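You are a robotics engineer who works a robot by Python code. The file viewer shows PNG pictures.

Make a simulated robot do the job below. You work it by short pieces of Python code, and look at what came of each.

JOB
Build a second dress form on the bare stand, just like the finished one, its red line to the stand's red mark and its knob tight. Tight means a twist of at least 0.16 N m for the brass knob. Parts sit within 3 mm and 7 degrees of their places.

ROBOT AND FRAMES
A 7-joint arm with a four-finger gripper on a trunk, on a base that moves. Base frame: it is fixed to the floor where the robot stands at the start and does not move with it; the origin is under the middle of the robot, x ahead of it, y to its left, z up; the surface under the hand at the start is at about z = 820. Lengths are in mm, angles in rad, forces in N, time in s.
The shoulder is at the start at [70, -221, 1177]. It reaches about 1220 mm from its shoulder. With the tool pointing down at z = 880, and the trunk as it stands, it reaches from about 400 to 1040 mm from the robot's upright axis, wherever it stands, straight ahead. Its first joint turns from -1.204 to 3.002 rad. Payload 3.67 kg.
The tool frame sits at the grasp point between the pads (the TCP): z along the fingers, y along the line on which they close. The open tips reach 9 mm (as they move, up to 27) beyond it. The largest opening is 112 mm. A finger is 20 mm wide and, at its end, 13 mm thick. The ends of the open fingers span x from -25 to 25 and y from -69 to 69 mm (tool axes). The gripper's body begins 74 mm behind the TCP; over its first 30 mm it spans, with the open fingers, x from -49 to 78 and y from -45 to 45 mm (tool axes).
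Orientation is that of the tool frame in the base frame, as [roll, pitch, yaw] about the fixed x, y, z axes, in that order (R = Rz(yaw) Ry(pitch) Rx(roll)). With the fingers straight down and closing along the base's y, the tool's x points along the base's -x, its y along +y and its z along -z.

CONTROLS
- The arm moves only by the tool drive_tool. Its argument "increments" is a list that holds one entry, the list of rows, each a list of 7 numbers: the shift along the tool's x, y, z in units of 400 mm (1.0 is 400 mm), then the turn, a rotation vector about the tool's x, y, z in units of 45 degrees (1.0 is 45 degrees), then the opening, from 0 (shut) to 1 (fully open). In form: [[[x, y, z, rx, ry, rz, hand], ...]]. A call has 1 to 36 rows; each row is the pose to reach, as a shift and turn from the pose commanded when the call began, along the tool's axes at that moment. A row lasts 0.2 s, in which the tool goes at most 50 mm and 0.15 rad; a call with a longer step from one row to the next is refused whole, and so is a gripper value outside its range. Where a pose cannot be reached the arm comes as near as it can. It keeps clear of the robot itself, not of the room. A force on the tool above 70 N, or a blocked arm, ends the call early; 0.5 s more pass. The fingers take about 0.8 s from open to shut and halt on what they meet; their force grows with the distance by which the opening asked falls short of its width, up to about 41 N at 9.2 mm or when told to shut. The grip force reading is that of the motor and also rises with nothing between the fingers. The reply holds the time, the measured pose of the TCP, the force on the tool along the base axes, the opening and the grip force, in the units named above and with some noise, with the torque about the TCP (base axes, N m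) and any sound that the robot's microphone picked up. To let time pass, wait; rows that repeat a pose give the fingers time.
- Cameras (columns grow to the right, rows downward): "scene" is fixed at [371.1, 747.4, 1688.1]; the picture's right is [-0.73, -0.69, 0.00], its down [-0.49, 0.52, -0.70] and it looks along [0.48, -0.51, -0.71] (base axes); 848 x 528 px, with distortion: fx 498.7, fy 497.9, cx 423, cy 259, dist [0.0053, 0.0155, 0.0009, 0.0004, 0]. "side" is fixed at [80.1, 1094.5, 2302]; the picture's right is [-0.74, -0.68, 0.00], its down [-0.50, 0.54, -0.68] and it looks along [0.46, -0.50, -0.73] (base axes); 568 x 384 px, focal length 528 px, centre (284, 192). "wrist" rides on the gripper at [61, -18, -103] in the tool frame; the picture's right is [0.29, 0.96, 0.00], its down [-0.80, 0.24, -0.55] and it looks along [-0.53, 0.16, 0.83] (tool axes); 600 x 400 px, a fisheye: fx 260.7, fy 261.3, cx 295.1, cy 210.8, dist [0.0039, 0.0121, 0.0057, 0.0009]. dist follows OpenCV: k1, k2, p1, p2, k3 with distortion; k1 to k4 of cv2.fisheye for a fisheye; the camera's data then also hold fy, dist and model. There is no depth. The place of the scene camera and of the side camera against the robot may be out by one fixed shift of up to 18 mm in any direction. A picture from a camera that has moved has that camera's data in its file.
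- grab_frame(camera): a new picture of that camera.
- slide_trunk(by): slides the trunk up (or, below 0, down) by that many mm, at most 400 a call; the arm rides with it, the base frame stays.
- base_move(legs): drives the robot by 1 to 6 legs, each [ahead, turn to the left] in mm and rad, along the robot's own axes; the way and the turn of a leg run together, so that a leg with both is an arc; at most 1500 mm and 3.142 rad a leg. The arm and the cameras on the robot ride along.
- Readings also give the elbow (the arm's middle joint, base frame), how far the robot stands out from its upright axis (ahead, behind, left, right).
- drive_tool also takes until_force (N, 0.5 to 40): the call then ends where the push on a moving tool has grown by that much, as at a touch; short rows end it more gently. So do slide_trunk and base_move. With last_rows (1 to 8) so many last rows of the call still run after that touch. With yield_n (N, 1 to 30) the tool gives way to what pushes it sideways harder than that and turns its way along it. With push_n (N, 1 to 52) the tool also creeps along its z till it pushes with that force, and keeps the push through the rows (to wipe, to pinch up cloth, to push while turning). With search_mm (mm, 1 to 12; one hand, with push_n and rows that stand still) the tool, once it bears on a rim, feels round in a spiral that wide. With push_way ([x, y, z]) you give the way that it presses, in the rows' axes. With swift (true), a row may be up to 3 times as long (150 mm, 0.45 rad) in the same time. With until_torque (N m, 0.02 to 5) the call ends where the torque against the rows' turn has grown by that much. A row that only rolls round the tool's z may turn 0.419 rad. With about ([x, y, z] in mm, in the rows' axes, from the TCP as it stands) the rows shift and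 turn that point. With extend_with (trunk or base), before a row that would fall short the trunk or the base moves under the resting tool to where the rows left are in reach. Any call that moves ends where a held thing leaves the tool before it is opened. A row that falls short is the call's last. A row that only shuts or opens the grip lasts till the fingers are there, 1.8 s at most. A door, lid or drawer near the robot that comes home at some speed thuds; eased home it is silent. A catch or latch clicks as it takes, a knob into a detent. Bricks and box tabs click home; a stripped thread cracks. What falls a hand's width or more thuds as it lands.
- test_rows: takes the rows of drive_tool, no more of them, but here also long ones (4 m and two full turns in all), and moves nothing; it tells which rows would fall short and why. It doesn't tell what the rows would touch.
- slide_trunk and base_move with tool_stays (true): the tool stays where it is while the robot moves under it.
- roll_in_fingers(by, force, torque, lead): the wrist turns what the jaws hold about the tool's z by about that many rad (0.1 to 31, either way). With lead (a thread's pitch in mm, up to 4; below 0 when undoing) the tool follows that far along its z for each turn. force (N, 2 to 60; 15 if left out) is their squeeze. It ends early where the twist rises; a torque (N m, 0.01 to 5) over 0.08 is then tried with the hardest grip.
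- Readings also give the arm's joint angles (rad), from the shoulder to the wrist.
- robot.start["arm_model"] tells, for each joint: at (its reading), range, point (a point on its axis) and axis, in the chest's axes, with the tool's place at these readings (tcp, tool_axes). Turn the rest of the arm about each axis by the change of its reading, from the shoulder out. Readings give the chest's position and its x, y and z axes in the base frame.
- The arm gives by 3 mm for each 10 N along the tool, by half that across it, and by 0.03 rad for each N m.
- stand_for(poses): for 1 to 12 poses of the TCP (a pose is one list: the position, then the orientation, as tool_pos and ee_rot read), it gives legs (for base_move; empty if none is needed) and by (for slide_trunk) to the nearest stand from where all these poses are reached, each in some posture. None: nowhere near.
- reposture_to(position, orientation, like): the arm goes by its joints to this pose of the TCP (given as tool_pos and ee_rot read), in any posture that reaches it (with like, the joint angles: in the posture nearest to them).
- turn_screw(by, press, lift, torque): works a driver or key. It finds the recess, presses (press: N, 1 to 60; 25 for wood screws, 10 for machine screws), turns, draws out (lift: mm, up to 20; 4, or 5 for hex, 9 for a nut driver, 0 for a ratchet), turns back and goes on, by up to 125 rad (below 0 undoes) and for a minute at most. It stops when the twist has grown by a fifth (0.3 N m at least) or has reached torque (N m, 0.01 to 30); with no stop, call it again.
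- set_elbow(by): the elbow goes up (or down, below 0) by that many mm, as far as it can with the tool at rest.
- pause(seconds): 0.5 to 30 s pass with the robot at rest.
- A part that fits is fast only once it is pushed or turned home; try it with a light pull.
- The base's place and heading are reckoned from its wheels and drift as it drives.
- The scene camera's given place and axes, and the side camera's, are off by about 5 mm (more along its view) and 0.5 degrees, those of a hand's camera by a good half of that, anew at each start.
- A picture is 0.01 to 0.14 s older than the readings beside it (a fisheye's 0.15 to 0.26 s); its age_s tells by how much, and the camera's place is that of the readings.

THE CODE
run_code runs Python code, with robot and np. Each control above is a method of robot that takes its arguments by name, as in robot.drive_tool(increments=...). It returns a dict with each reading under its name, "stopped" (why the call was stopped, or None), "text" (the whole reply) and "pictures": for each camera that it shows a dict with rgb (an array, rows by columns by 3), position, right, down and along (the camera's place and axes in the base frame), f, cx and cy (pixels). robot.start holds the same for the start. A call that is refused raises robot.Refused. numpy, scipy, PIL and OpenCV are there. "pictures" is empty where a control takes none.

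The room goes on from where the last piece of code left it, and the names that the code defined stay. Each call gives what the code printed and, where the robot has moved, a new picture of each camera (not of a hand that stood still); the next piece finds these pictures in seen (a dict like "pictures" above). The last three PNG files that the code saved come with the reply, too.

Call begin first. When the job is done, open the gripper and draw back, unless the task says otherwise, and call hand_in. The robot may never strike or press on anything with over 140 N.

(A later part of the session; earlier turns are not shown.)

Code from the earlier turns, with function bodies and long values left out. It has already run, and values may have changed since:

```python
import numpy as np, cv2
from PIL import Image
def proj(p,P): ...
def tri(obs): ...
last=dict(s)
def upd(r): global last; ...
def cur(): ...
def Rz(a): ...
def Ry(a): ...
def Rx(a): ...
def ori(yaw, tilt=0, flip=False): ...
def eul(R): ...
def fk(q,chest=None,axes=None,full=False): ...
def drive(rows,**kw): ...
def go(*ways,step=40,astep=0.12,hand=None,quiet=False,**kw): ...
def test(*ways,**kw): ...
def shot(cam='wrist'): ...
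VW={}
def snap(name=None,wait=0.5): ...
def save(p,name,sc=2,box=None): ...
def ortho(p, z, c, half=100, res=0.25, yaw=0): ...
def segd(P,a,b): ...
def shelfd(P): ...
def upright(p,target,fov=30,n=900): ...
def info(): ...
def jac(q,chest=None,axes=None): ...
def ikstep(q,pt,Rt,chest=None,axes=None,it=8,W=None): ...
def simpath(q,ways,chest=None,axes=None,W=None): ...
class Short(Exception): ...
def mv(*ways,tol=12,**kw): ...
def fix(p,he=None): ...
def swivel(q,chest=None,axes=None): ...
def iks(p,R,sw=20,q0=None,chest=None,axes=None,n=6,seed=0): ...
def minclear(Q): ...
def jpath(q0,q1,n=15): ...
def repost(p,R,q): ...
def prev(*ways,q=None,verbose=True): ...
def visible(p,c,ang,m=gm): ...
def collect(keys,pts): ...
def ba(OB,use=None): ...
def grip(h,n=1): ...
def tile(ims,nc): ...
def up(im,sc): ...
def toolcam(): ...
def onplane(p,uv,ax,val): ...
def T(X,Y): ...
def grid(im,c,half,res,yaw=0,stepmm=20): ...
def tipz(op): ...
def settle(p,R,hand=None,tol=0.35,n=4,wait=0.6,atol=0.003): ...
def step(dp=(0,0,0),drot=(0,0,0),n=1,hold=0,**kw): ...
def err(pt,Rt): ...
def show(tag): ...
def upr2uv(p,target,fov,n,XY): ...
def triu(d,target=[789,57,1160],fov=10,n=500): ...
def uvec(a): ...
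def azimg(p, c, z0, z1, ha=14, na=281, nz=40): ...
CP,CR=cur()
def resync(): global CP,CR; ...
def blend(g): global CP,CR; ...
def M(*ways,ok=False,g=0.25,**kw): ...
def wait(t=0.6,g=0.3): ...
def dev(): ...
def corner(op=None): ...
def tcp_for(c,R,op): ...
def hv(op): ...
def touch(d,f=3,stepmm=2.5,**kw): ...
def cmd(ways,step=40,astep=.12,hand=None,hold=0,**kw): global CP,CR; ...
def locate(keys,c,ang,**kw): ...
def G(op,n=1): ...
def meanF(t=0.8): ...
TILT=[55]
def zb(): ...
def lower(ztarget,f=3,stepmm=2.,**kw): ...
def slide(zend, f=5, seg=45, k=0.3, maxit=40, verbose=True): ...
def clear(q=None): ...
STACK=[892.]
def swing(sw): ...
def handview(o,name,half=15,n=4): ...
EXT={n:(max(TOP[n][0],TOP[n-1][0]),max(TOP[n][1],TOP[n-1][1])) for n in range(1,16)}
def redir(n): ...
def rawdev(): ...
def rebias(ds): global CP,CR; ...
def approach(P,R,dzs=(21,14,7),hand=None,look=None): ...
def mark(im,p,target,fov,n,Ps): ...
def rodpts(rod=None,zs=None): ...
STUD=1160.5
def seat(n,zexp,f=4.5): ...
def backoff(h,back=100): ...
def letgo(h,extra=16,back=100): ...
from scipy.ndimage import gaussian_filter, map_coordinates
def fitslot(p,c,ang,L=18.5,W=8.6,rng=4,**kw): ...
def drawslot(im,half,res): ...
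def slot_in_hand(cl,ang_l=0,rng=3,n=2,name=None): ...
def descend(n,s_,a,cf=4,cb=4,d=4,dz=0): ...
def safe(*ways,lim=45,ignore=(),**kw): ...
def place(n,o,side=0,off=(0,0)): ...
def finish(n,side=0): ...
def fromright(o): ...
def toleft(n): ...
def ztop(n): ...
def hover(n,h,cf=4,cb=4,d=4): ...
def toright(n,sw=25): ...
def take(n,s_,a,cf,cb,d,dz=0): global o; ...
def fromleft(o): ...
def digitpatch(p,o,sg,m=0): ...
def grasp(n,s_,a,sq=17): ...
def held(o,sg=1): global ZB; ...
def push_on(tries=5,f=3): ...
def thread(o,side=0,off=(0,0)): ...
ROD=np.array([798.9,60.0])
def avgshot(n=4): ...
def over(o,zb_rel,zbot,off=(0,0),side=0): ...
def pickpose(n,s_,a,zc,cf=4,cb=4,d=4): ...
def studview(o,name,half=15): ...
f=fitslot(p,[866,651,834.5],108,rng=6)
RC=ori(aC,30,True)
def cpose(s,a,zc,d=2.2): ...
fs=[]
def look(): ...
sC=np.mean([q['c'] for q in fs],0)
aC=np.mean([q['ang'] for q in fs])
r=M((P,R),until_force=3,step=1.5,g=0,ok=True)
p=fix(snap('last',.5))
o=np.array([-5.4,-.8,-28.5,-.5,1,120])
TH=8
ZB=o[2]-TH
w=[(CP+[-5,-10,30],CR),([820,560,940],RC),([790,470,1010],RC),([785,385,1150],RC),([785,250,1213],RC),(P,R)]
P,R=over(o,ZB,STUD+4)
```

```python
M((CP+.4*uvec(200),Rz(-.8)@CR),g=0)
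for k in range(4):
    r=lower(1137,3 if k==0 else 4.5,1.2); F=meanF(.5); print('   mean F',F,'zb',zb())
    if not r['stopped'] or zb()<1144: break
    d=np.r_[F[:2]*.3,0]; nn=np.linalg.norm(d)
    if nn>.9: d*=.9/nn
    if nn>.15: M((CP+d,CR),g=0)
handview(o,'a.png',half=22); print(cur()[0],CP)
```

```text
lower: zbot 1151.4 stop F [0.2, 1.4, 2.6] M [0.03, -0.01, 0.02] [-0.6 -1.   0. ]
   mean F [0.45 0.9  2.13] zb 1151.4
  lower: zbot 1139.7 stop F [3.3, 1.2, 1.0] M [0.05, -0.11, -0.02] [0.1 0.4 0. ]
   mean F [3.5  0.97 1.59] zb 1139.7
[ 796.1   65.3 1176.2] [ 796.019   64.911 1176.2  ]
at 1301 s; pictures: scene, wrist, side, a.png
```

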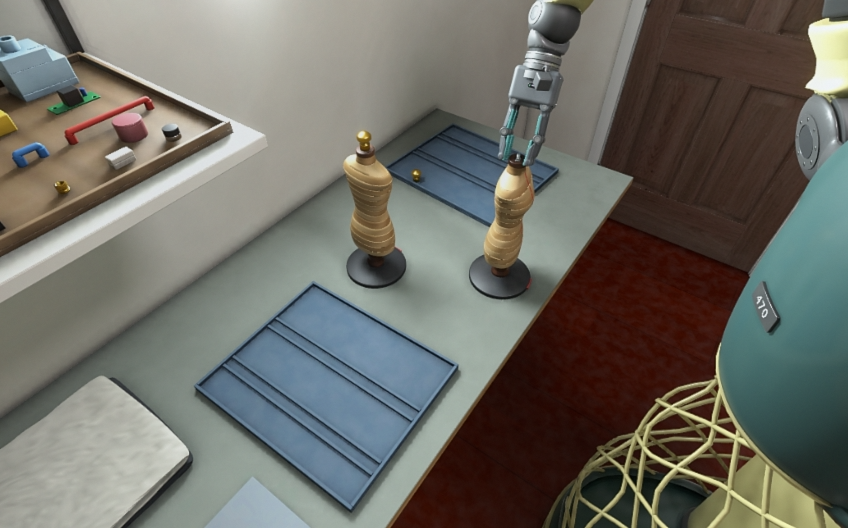

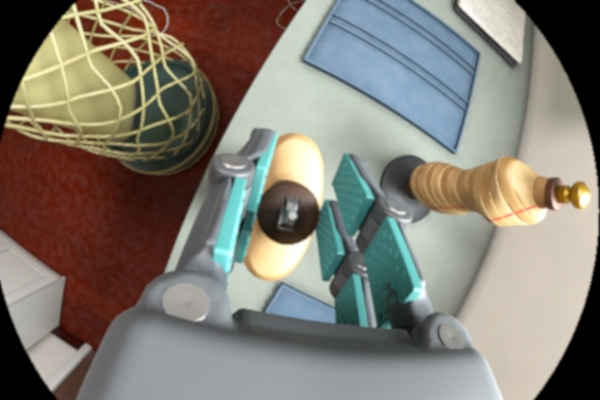

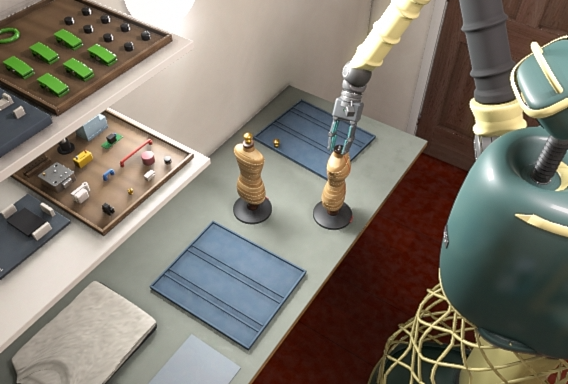

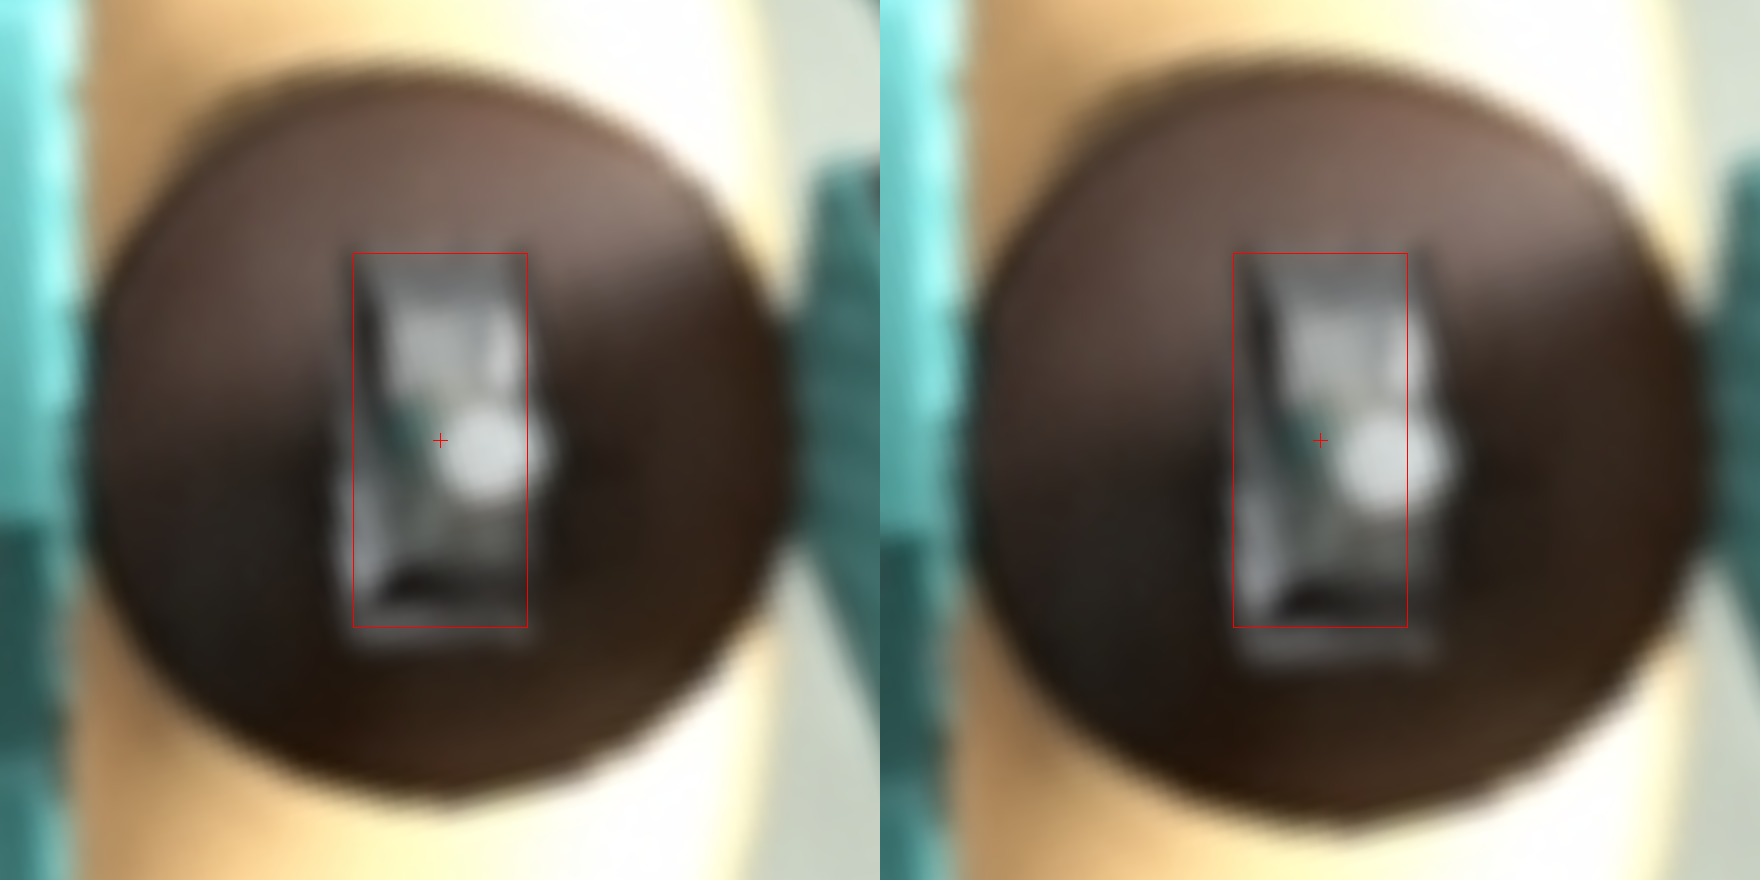

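```python
M((CP+[1.1,.3,1.5],CR),g=0); print(meanF(.5))
r=lower(1135,4,1.); F=meanF(.5); print('   mean F',F,'zb',zb())
if r['stopped']:
    G(54); wait(.5,0); print('opened',last['opening'],last['wrist_force'])
    STACK[0]=1149.
    M((CP+[0,0,25],CR),step=10,until_force=6,g=0)
    p=fix(snap('cap0',.6))
    safe((CP+[0,0,8]-55*uvec(110),CR),lim=30); p2=fix(snap('cap1',.6))
    Image.fromarray(np.hstack([upright(p,[*ROD,1150],16,700),upright(p2,[*ROD,1150],16,700)])).save('c.png')
```

```text
[-0.25  1.17 -0.26]
  lower: zbot 1139.9 stop F [-0.5, 1.3, 1.7] M [0.03, 0.05, -0.02] [-1.   0.1  0. ]
   mean F [-0.95  1.28  1.2 ] zb 1139.9
opened 53.5 [-0.1, 0.5, -0.2]
 prev: end [ 2.884  0.319 -0.599  2.248  0.539 -0.789  0.737] sw 6 margin [0.08 0.7  1.97 0.23 2.28 1.22 2.24] min|q6| 0.74 {'rod': 53, 'fin': 183, 'shelf': 375, 'table': 426}
   {'rod': 74, 'fin': 198, 'shelf': 406, 'table': 428} elbow [588.4, -102.3, 1807.1] q [2.866, 0.29, -0.616, 2.251, 0.588, -0.813, 0.686] chest [176.6, 89.4, 1337.7]
at 1308 s; pictures: scene, wrist, side, c.png
```

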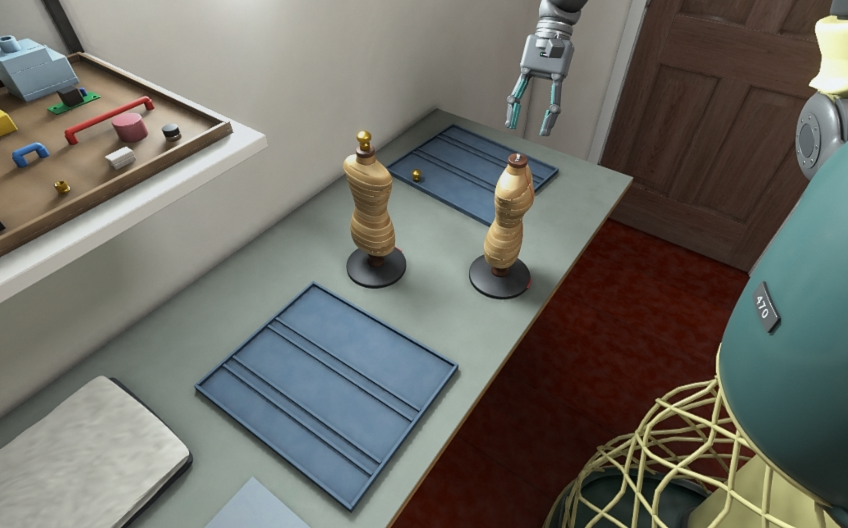

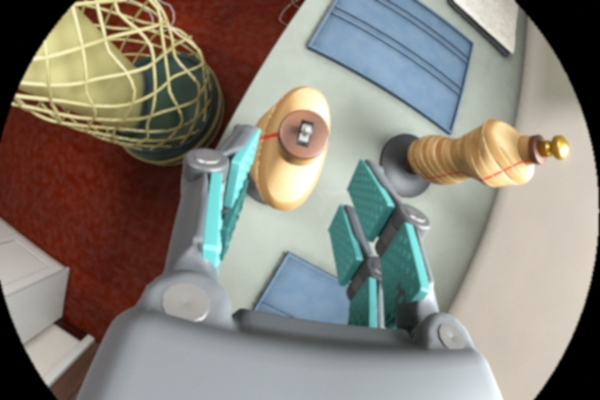

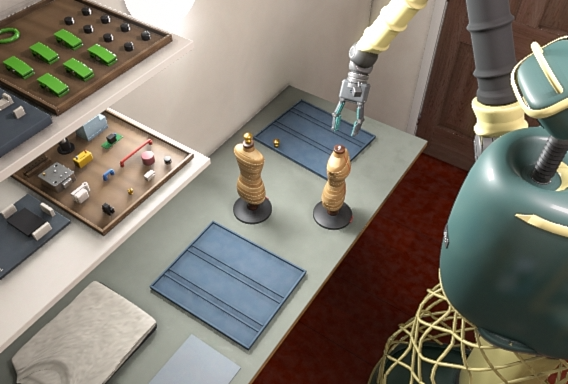

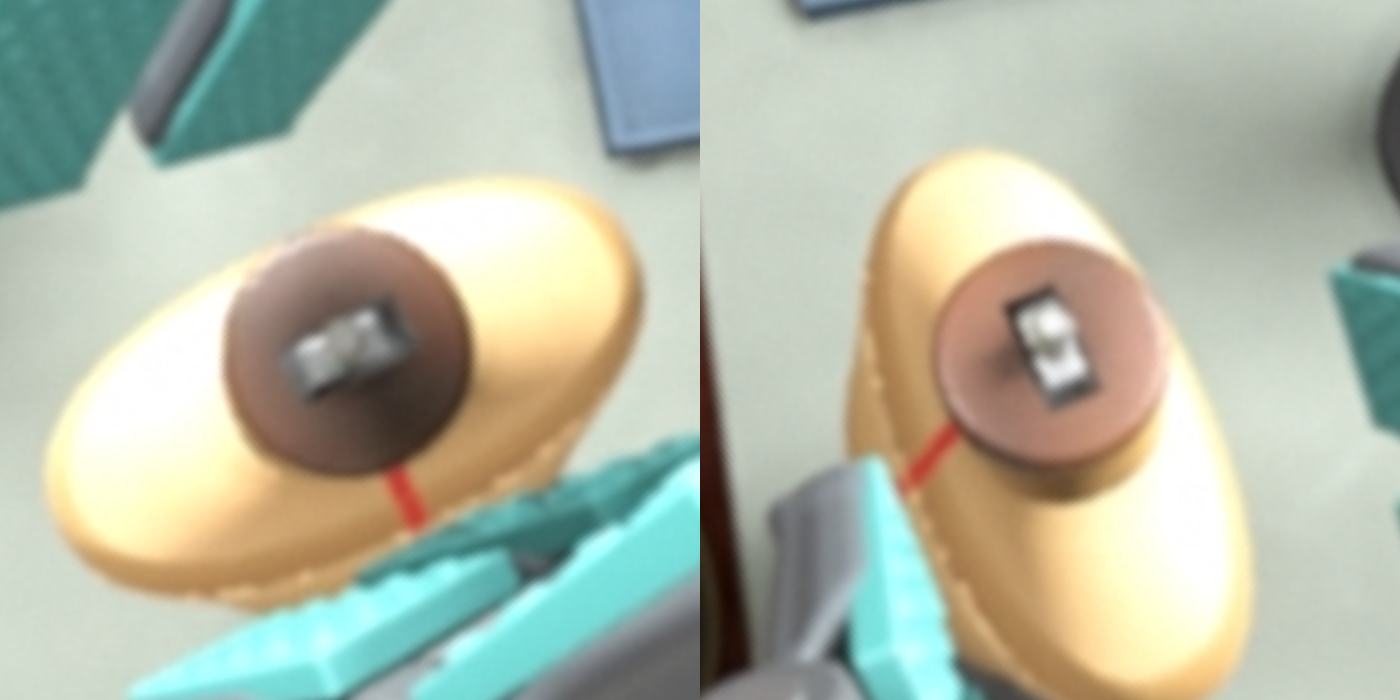

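```python
sc=shot('scene')
ims=[grid(ortho(sc,846,(1200,-65),80,.25),0,80,.25,stepmm=20)]
for k in ('V1','V0'):
    ims.append(grid(ortho(fix(VW[k]),846,(1200,-65),80,.25),0,80,.25,stepmm=20))
Image.fromarray(np.hstack(ims)).save('a.png')
for h in (0,90,180,270):
    for sw in (0,20):
        qs=iks([1200,-65,870],ori(h,0,True),sw)
        qs=[q for q in qs if q[5]<0] or qs
        print(h,sw,[(q.round(2).tolist(),clear(q)) for q in qs[:1]])
info()
```

```text
0 0 [([1.91, 0.71, 0.0, 1.16, -0.35, -0.7, -2.95], {'rod': 178, 'fin': 208, 'shelf': 512, 'table': 105})]
0 20 [([1.91, 0.77, 0.11, 1.16, -0.51, -0.73, -2.86], {'rod': 184, 'fin': 208, 'shelf': 526, 'table': 105})]
90 0 [([1.9, 0.59, -0.19, 1.16, 0.0, -0.68, 1.56], {'rod': 164, 'fin': 200, 'shelf': 468, 'table': 105})]
90 20 [([1.91, 0.77, 0.11, 1.16, -0.51, -0.73, 1.85], {'rod': 184, 'fin': 200, 'shelf': 526, 'table': 105})]
180 0 [([1.9, 0.59, -0.19, 1.16, 0.0, -0.68, -0.01], {'rod': 164, 'fin': 208, 'shelf': 468, 'table': 105})]
180 20 [([1.91, 0.77, 0.11, 1.16, -0.51, -0.73, 0.28], {'rod': 184, 'fin': 208, 'shelf': 526, 'table': 105})]
270 0 [([1.9, 0.59, -0.19, 1.16, 0.0, -0.68, -1.58], {'rod': 164, 'fin': 210, 'shelf': 468, 'table': 105})]
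270 20 [([1.91, 0.77, 0.11, 1.16, -0.51, -0.73, -1.29], {'rod': 184, 'fin': 224, 'shelf': 526, 'table': 105})]
   {'rod': 73, 'fin': 198, 'shelf': 405, 'table': 429} elbow [590.0, -98.3, 1804.4] q [2.864, 0.286, -0.614, 2.251, 0.588, -0.812, 0.688] chest [175.9, 89.5, 1338.1]
at 1308 s; pictures: a.png
```

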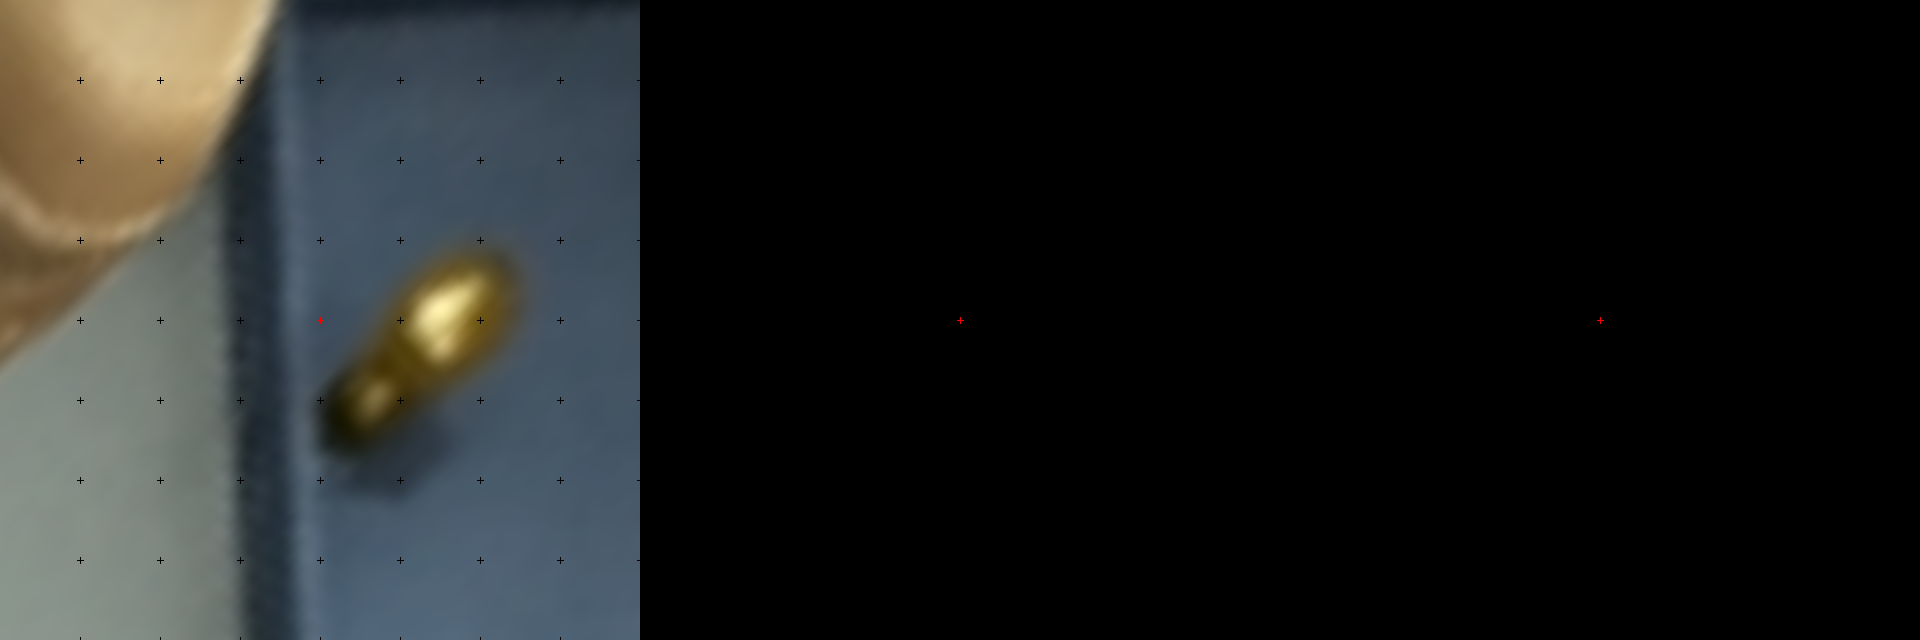

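```python
TILT[0]=0
RK=ori(180,0,True)
w=[([900,-70,1205],ori(130,18,True)),([1000,-110,1120],ori(160,5,True)),([1100,-110,1000],RK),([1150,-90,940],RK)]
safe(*w,lim=40,hand=hv(70))
p=fix(snap('B0',.6))
safe(([1215,-85,925],RK),lim=40); p1=fix(snap('B1',.6))
Image.fromarray(np.hstack([grid(ortho(q,850,(1200,-80),60,.15,180),0,60,.15,stepmm=10) for q in (p,p1)])).save('a.png')
```

```text
prev: end [ 2.119  0.584 -0.305  1.402 -0.032 -0.619 -0.024] sw 1 margin [0.12 0.68 1.89 0.3  2.32 1.11 2.34] min|q6| 0.58 {'rod': 83, 'fin': 198, 'shelf': 415, 'table': 175}
   {'rod': 199, 'fin': 210, 'shelf': 490, 'table': 177} elbow [842.7, -81.8, 1530.7] q [2.121, 0.581, -0.307, 1.398, -0.024, -0.621, -0.026] chest [176.4, 89.6, 1338.1]
 prev: end [ 1.979  0.596 -0.234  1.156 -0.006 -0.748 -0.031] sw 0 margin [0.89 0.99 2.28 1.12 2.84 1.26 2.97] min|q6| 0.66 {'rod': 197, 'fin': 216, 'shelf': 482, 'table': 160}
   {'rod': 197, 'fin': 232, 'shelf': 481, 'table': 161} elbow [862.7, -73.8, 1476.0] q [1.979, 0.597, -0.234, 1.157, -0.003, -0.745, -0.03] chest [175.6, 88.4, 1338.5]
at 1314 s; pictures: scene, wrist, side, a.png
```

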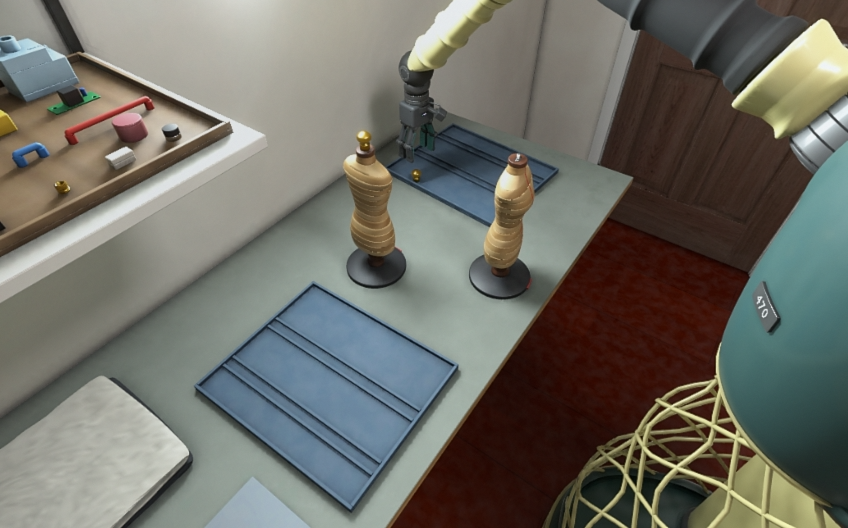

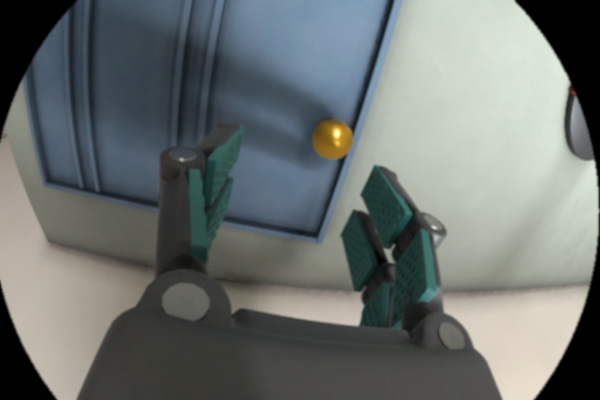

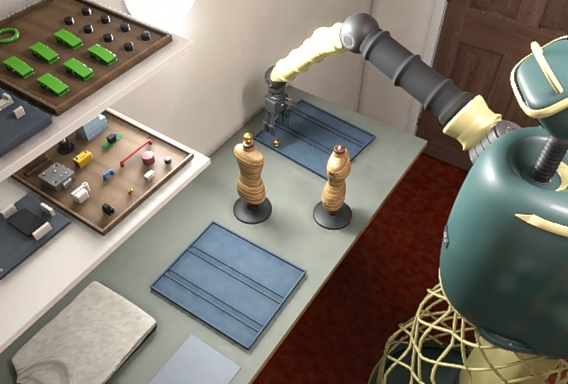

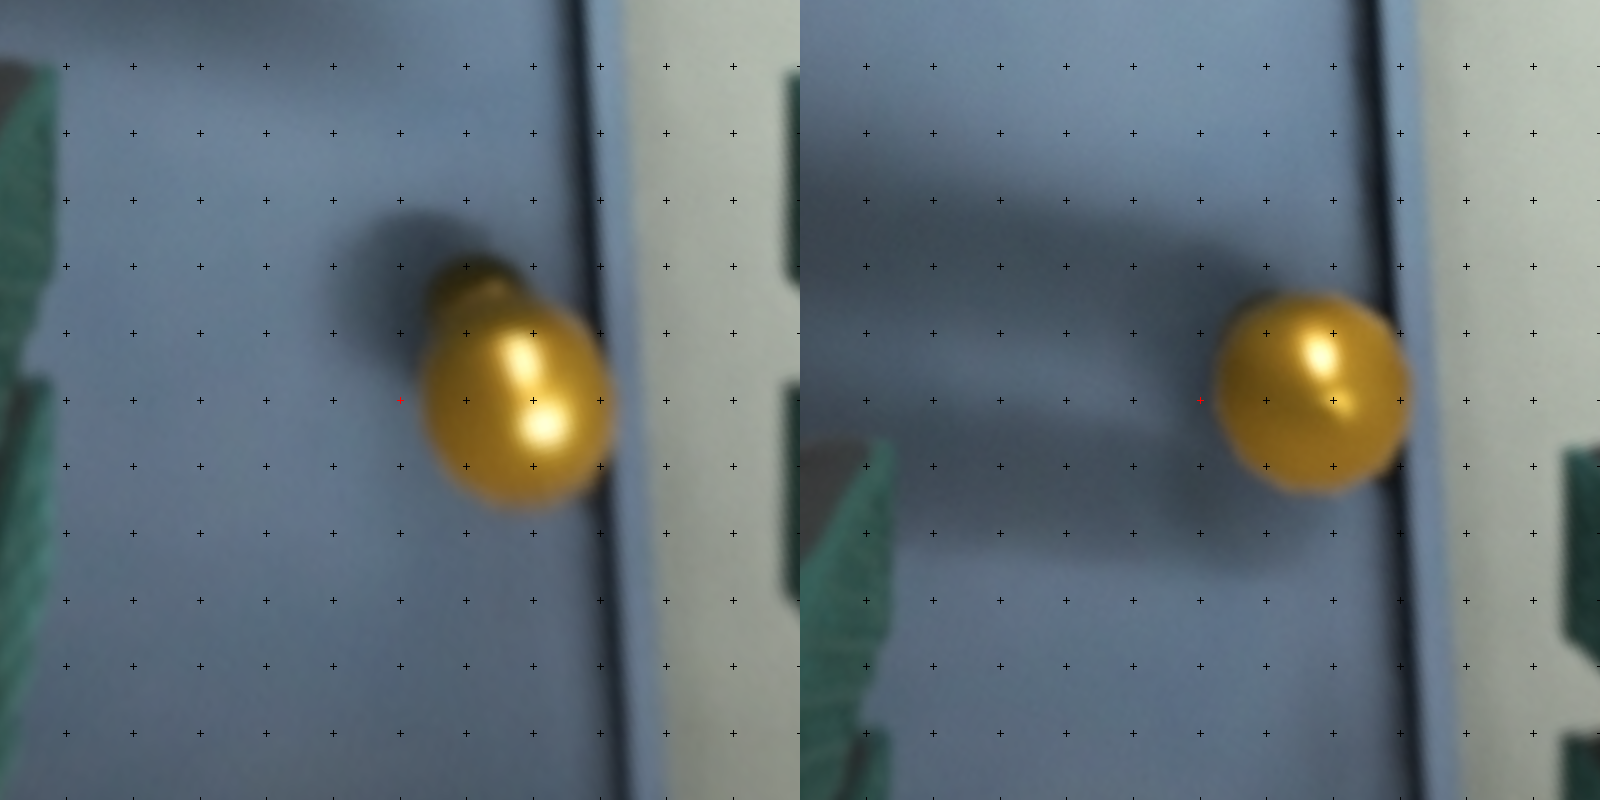

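```python
safe(([1225,-190,890],RK),lim=40); p2=fix(snap('B2',.6))
safe(([1200,-64,905],RK),lim=40); p3=fix(snap('B3',.6))
def ballfit(p,X,r=14,excl_down=True):
    # radial colour edge round the ball; gives unit direction and angular radius
    X=np.array(X,float); z=X-p['position']; D=np.linalg.norm(z); z/=D
    up=np.array([0,0,1.])-z[2]*z; up/=np.linalg.norm(up); x=np.cross(z,up)
    img=p['rgb'].astype(np.float32); ch=gaussian_filter((img[...,0]-img[...,2])/(img.sum(2)+30),.7)
    pts=[]
    for a in np.radians(np.arange(-125,126,6)):
        e=np.cos(a)*up+np.sin(a)*x; rr=np.linspace(r-5,r+5,101)
        Pp=X+rr[:,None]*e; uv=proj(p,Pp); v=map_coordinates(ch,[uv[:,1],uv[:,0]],order=1)
        lv=(v[:15].mean()+v[-15:].mean())/2
        if v[:15].mean()-v[-15:].mean()<.06: continue
        i=np.argmax(v<lv); d=Pp[i]-p['position']; pts.append(d/np.linalg.norm(d))
    A=np.array(pts)
    for it in range(3):
        n=np.linalg.lstsq(A,np.ones(len(A)),rcond=None)[0]; c=n/np.linalg.norm(n); ang=np.arccos(A@c); res=(ang-np.median(ang))*D
        A=A[np.abs(res)<max(.25,2*res.std())]
    return c,np.median(ang),res.std(),len(A)
def balltri(ps,X,r=14):
    for it in range(3):
        fs=[ballfit(p,X,r) for p in ps]
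        A=np.zeros((3,3));b=np.zeros(3)
        for p,f in zip(ps,fs):
            Mx=np.eye(3)-np.outer(f[0],f[0]); A+=Mx; b+=Mx@p['position']
        X=np.linalg.solve(A,b)
    for p,f in zip(ps,fs):
        D=np.linalg.norm(X-p['position']); print('  r %.2f rms %.2f n %d'%(D*np.sin(f[1]),f[2],f[3]),'on z',(p['position']+f[0]*(X[2]-p['position'][2])/f[0][2]).round(1))
    return X
KB=balltri([fix(VW[k]) for k in ('B0','B1','B2','B3')],[1199,-63,851]); print(KB)
Image.fromarray(np.hstack([upright(p2,KB-[0,0,6],10,700),upright(p3,KB,12,700)])).save('a.png')
```

```text
prev: end [ 1.903  0.732 -0.214  1.037 -0.017 -0.778 -0.144] sw 0 margin [1.   1.03 2.33 1.   2.85 1.23 2.86] min|q6| 0.75 {'rod': 193, 'fin': 251, 'shelf': 495, 'table': 125}
   {'rod': 200, 'fin': 319, 'shelf': 541, 'table': 133} elbow [861.2, -137.0, 1441.3] q [1.929, 0.728, -0.227, 1.07, -0.021, -0.761, -0.138] chest [175.6, 89.4, 1339.3]
 prev: end [ 1.969  0.565 -0.227  1.212  0.003 -0.69  -0.007] sw 0 margin [1.   0.97 2.33 1.07 2.84 1.26 2.89] min|q6| 0.69 {'rod': 189, 'fin': 227, 'shelf': 483, 'table': 130}
   {'rod': 180, 'fin': 206, 'shelf': 470, 'table': 137} elbow [861.6, -63.9, 1468.7] q [1.962, 0.578, -0.22, 1.203, 0.003, -0.693, -0.021] chest [176.7, 88.3, 1338.8]
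  r 13.62 rms 0.26 n 36 on z [1197.6  -63.3  853.1]
  r 13.92 rms 0.22 n 34 on z [1197.6  -64.1  853.1]
  r 13.43 rms 0.42 n 36 on z [1197.4  -63.5  853.1]
  r 14.10 rms 0.25 n 40 on z [1197.3  -63.2  853.1]
[1197.477  -63.542  853.109]
at 1319 s; pictures: scene, wrist, side, a.png
```

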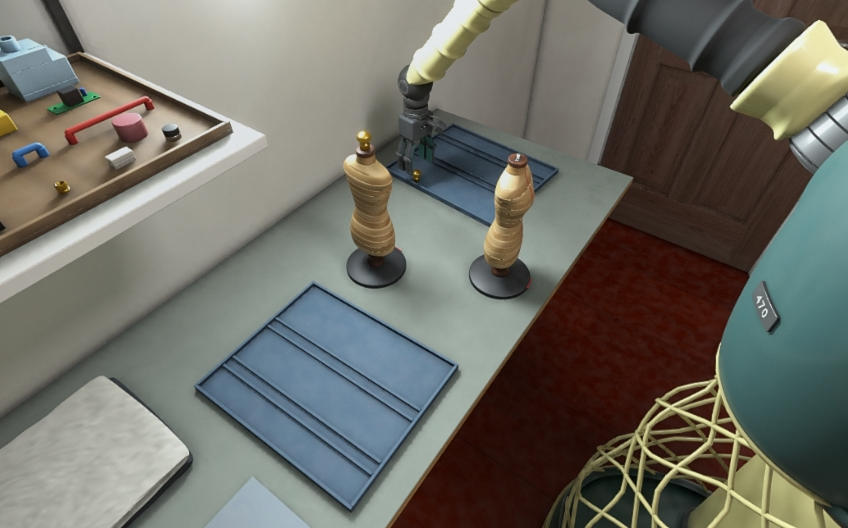

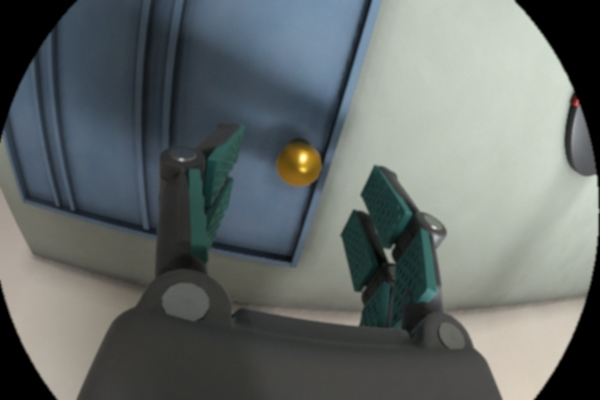

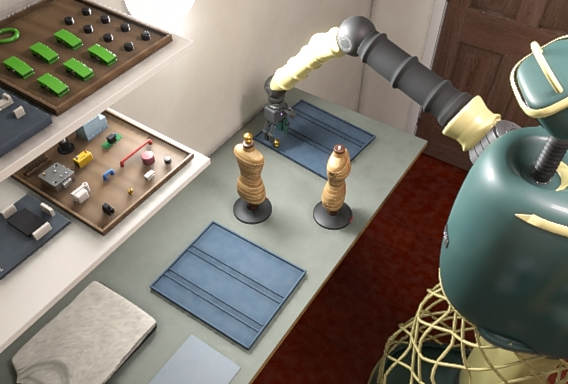

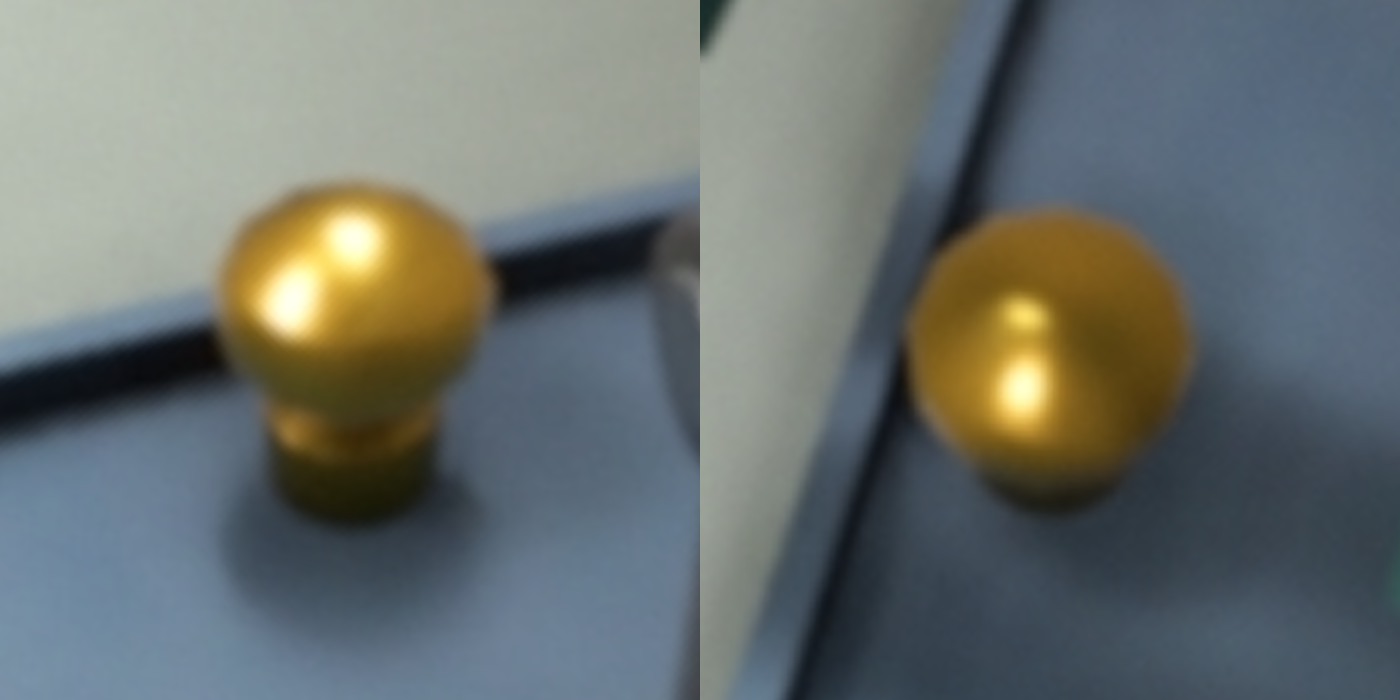

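```python
def ballhand(zrel,guess=(0,-.6),n=2):
    ims=[]
    for i in range(n):
        p=dict(shot('wrist')); ims.append(p['rgb'].astype(np.float32))
    p['rgb']=np.mean(ims,0).round().astype(np.uint8); p['tp']=np.zeros(3); p['tR']=ori(0,0,True); p=fix(p); ballhand.p=p
    X=np.r_[guess,zrel]
    for it in range(2):
        f=ballfit(p,X,14); X=p['position']+f[0]*(zrel-p['position'][2])/f[0][2]
    return X,np.linalg.norm(X-p['position'])*np.sin(f[1]),f[2],f[3]
P=np.r_[KB[:2],0]+.6*uvec(270); P[2]=841+tipz(26)
approach(P,RK,(30,22,14),hand=hv(44))
r=M((P,RK),until_force=3,step=2,g=0,ok=True); wait(.6,0); print(corner(),r['stopped'],dev())
zrel=KB[2]-cur()[0][2]
print(ballhand(zrel))
Image.fromarray(grid(ortho(ballhand.p,zrel,(0,0),40,.1,0),0,40,.1,stepmm=10)).save('a.png')
```

```text
bias [ 0.5 -0.2 -1. ] spread [0.4 0.6 0.4]
[1221.074  -64.432  842.719] None (array([-1.4, -0.2,  0.8]), array([-3.,  1., -3.]))
(array([ -1.199,  -1.23 , -15.591]), np.float64(13.835178409328584), np.float64(0.28117265342951214), 37)
at 1326 s; pictures: scene, wrist, side, a.png
```

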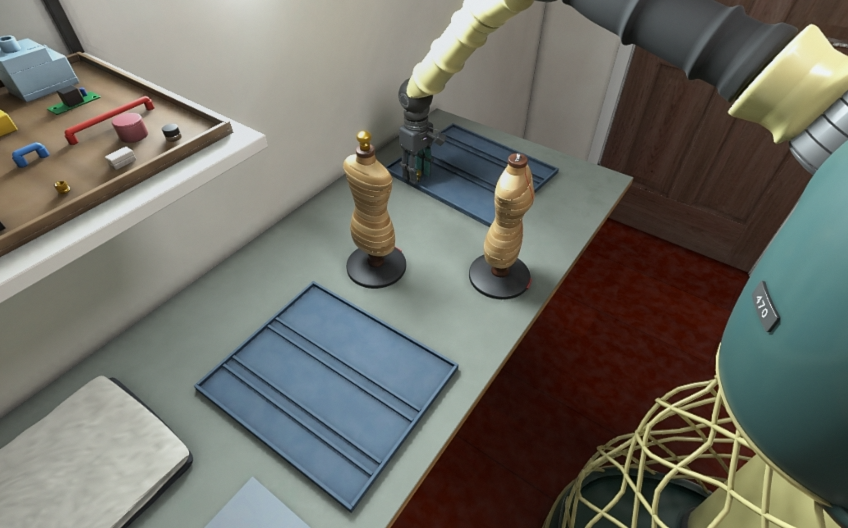

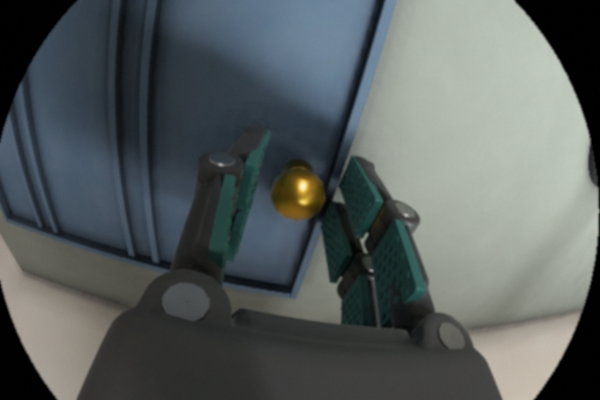

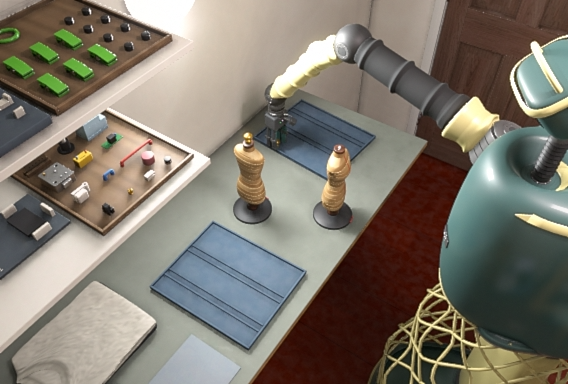

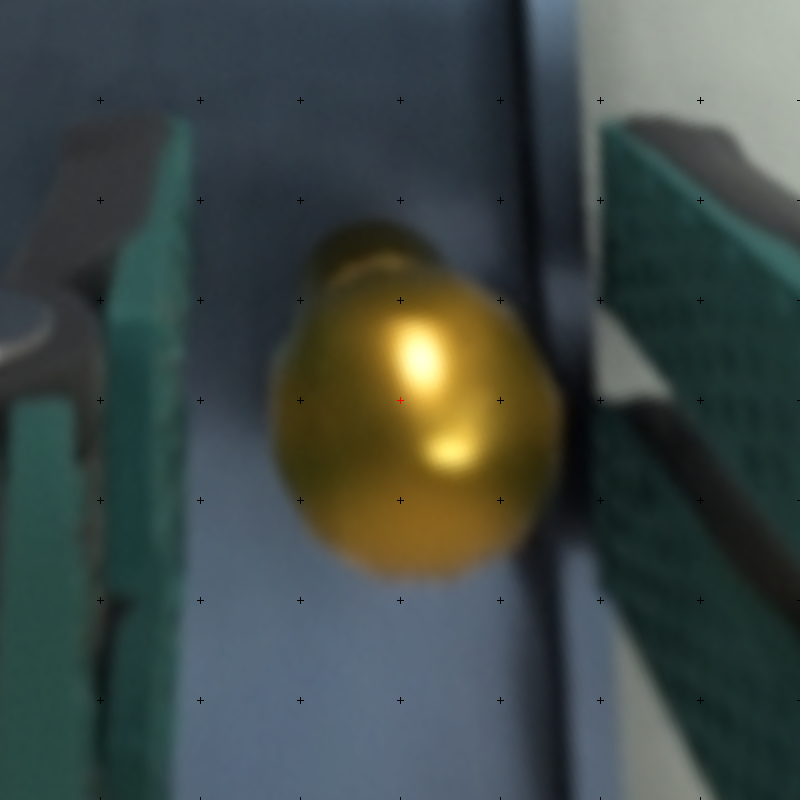

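```python
for k in range(3):
    X=ballhand(KB[2]-cur()[0][2])[0]; e=X[:2]-[0,-.6]; print('ball',X)
    if np.abs(e).max()<.5: break
    M((CP+Rz(180)@np.r_[e*.8,0],CR),g=0); wait(.6,0)
G(31,2); print(last['opening'],ballhand(KB[2]-cur()[0][2]))
G(24,2); print(last['opening'],last['finger_force'],meanF(.5),ballhand(KB[2]-cur()[0][2]))
G(14,2); zrel=KB[2]-cur()[0][2]; print(last['opening'],last['finger_force'],meanF(.5),ballhand(zrel),'zrel',zrel)
im0=grid(ortho(ballhand.p,zrel-26.6,(0,0),35,.1,0),0,35,.1,stepmm=10); KREF=ballhand.p
F0=meanF(.8)
M((CP+[0,0,6],CR),step=3,g=0); M((CP+[0,0,40],CR),step=10,g=0); print(meanF(.8),F0,last['opening'],last['finger_force'],ballhand(zrel))
im1=grid(ortho(ballhand.p,zrel-26.6,(0,0),35,.1,0),0,35,.1,stepmm=10)
for im in (im0,im1): cv2.circle(im,(356,350),90,(255,0,0),1)
Image.fromarray(np.hstack([im0,im1])).save('a.png')
```

```text
ball [ -1.207  -1.261 -15.591]
ball [  0.605   0.373 -14.491]
ball [ -0.208  -0.039 -14.591]
30.3 (array([  0.019,   0.249, -14.491]), np.float64(14.09098880126466), np.float64(0.21835100101579077), 38)
27.4 12.3 [ 0.07 -0.52 -0.51] (array([ -0.807,  -1.41 , -14.691]), np.float64(13.104225209879374), np.float64(0.5042850887765322), 35)
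27.4 38.8 [0.25 0.02 0.03] (array([ -0.985,  -1.568, -14.691]), np.float64(13.025047658022787), np.float64(0.529704311857894), 34) zrel -14.691439427702676
[-0.18  0.28 -1.2 ] [-0.14 -0.12 -0.31] 27.4 38.0 (array([ -1.889,  -1.486, -14.691]), np.float64(12.649659099112279), np.float64(0.5027905756041414), 39)
at 1336 s; pictures: scene, wrist, side, a.png
```

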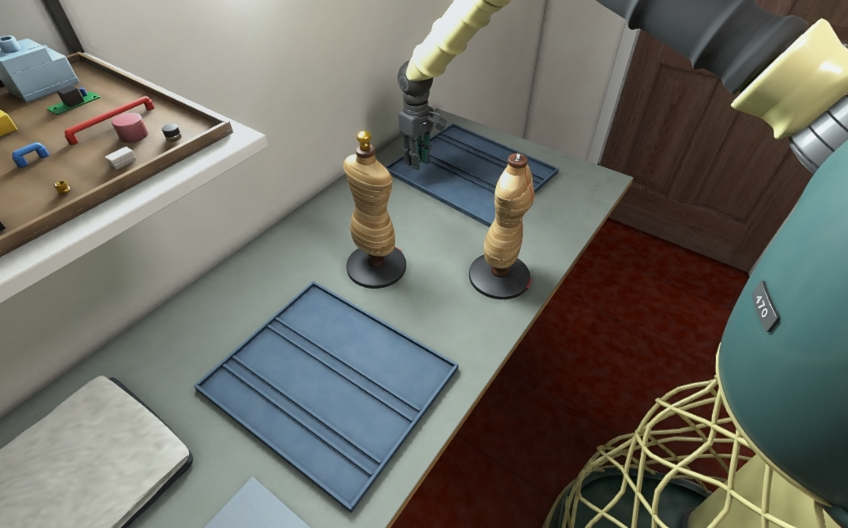

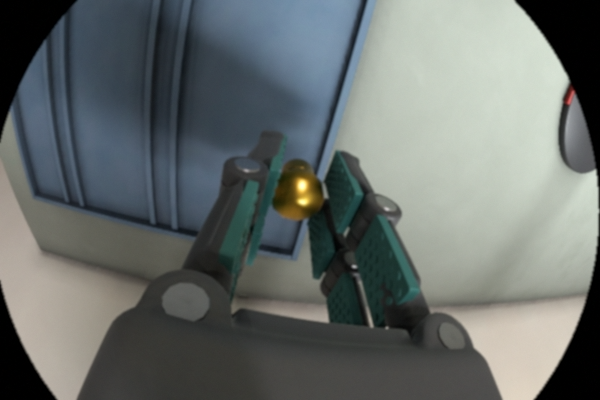

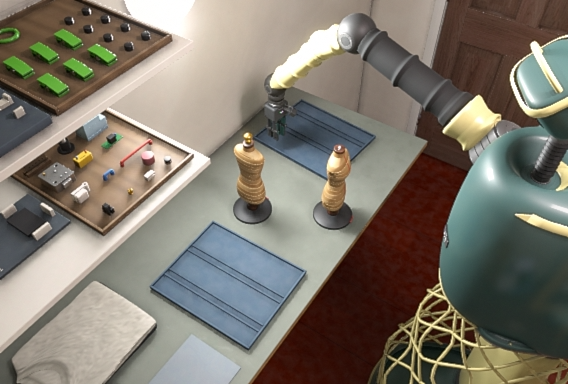

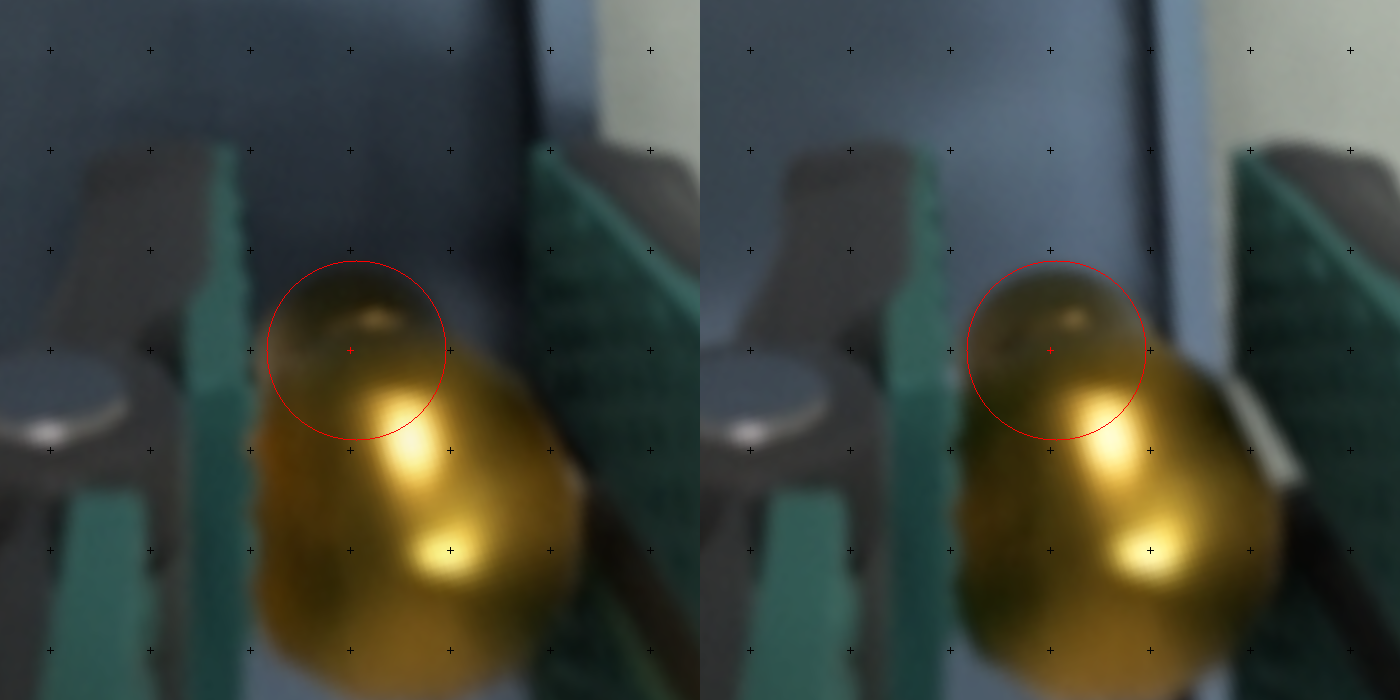

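```python
ZB=-41.3; RT=ori(290,0,True)
w=[([1130,-100,980],RK),([1000,-100,1120],ori(235,0,True)),([900,-70,1200],RT)]
Q=prev(*w)
for sw in (-10,-20):
    q=iks(w[-1][0],RT,sw,q0=Q[-1]); print(sw,q and q[0].round(2), q and clear(q[0]))
    if q: prev(([860,-10,1218],RT),([798.3,60.8,1218],RT),q=q[0])
```

```text
prev: end [ 3.021  0.615 -0.404  2.136 -0.76  -0.769 -1.265] sw 29 margin [-0.05  0.97  2.12  0.38  2.1   1.24  1.74] min|q6| 0.59 {'rod': 117, 'fin': 201, 'shelf': 474, 'table': 165}
-10 [ 2.71  0.12 -0.67  2.14  0.3  -0.61 -2.22] {'rod': 117, 'fin': 219, 'shelf': 468, 'table': 435}
 prev: end [ 2.807 -0.112 -0.447  2.327  0.433 -0.598 -2.081] sw -13 margin [0.16 0.29 1.93 0.19 2.43 1.38 0.8 ] min|q6| 0.6 {'rod': 66, 'fin': 180, 'shelf': 359, 'table': 441}
-20 [ 2.62  0.01 -0.75  2.14  0.57 -0.68 -2.46] {'rod': 117, 'fin': 219, 'shelf': 430, 'table': 435}
 prev: end [ 2.728 -0.254 -0.548  2.327  0.689 -0.691 -2.327] sw -24 margin [0.24 0.15 1.84 0.19 2.17 1.31 0.56] min|q6| 0.69 {'rod': 66, 'fin': 180, 'shelf': 359, 'table': 441}
at 1336 s; pictures: none, as the robot has not moved
```

```python
safe(w[0],([1000,-100,1100],ori(260,0,True)),lim=40)
swing(-15)
safe(([900,-60,1200],RT),([850,10,1218],RT),lim=40)
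print(swivel(last['joint angles']))
S0=np.array([798.3,60.8,0])
safe((S0+60*uvec(110)+[0,0,1218],RT),lim=40)
ims=[]
for k,(b,z) in enumerate(((60,1205),(45,1205),(30,1210))):
    M((S0+b*uvec(110)+[0,0,z],RT),g=0); p=fix(snap('W%d'%k,.8))
    # average the pose over a few readings
    ps=[np.array(upd(robot.grab_frame(camera='wrist')).get('tool_pos',p['tp'])) for i in range(3)]
    print(p['tp'],np.mean(ps,0),dev())
    ims.append(grid(ortho(p,STUD,S0,22,.08,290),0,22,.08,stepmm=5))
Image.fromarray(np.hstack(ims)).save('a.png')
```

```text
prev: end [ 2.705  0.655 -0.401  1.899 -0.616 -0.636 -0.958] sw 20 margin [0.26 0.97 2.16 0.61 2.25 1.34 2.04] min|q6| 0.59 {'rod': 155, 'fin': 203, 'shelf': 474, 'table': 165}
   {'rod': 149, 'fin': 243, 'shelf': 512, 'table': 336} elbow [708.8, -201.7, 1694.5] q [2.702, 0.639, -0.403, 1.904, -0.606, -0.634, -0.955] chest [177.0, 87.7, 1337.8]
 swing 19 -> -15 tool strays 21.0 low 1094.0 {'rod': 144, 'fin': 243, 'shelf': 426, 'table': 329}
  now sw -16 (array([ 0.8, -0.9, -0.2]), array([-1., -1., -5.]))
 prev: end [ 2.763 -0.022 -0.55   2.233  0.369 -0.624 -2.136] sw -12 margin [0.2  0.38 1.88 0.28 2.37 1.38 0.79] min|q6| 0.6 {'rod': 79, 'fin': 180, 'shelf': 403, 'table': 349}
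   {'rod': 78, 'fin': 180, 'shelf': 402, 'table': 452} elbow [547.9, 62.5, 1810.2] q [2.766, -0.019, -0.543, 2.238, 0.367, -0.62, -2.129] chest [175.7, 86.5, 1338.5]
-12.006136539089702
 prev: end [ 2.813 -0.185 -0.337  2.326  0.488 -0.614 -1.999] sw -16 margin [0.15 0.22 2.05 0.19 2.37 1.39 0.89] min|q6| 0.61 {'rod': 66, 'fin': 168, 'shelf': 324, 'table': 452}
   {'rod': 77, 'fin': 172, 'shelf': 307, 'table': 453} elbow [470.1, 129.0, 1814.9] q [2.817, -0.192, -0.337, 2.33, 0.497, -0.616, -2.007] chest [176.8, 89.1, 1337.9]
[ 778.4  116.4 1205.2] [ 778.4  116.4 1205.2] (array([ 0.6, -0.8,  0.2]), array([-2., -0.,  1.]))
[ 784.6  103.4 1205.3] [ 784.6  103.4 1205.3] (array([1.7, 0.3, 0.3]), array([-2., -0.,  1.]))
[ 788.3   87.7 1211.1] [ 788.3   87.7 1211.1] (array([ 0.3, -1.3,  1.1]), array([-2., -0.,  1.]))
at 1352 s; pictures: scene, wrist, side, a.png
```

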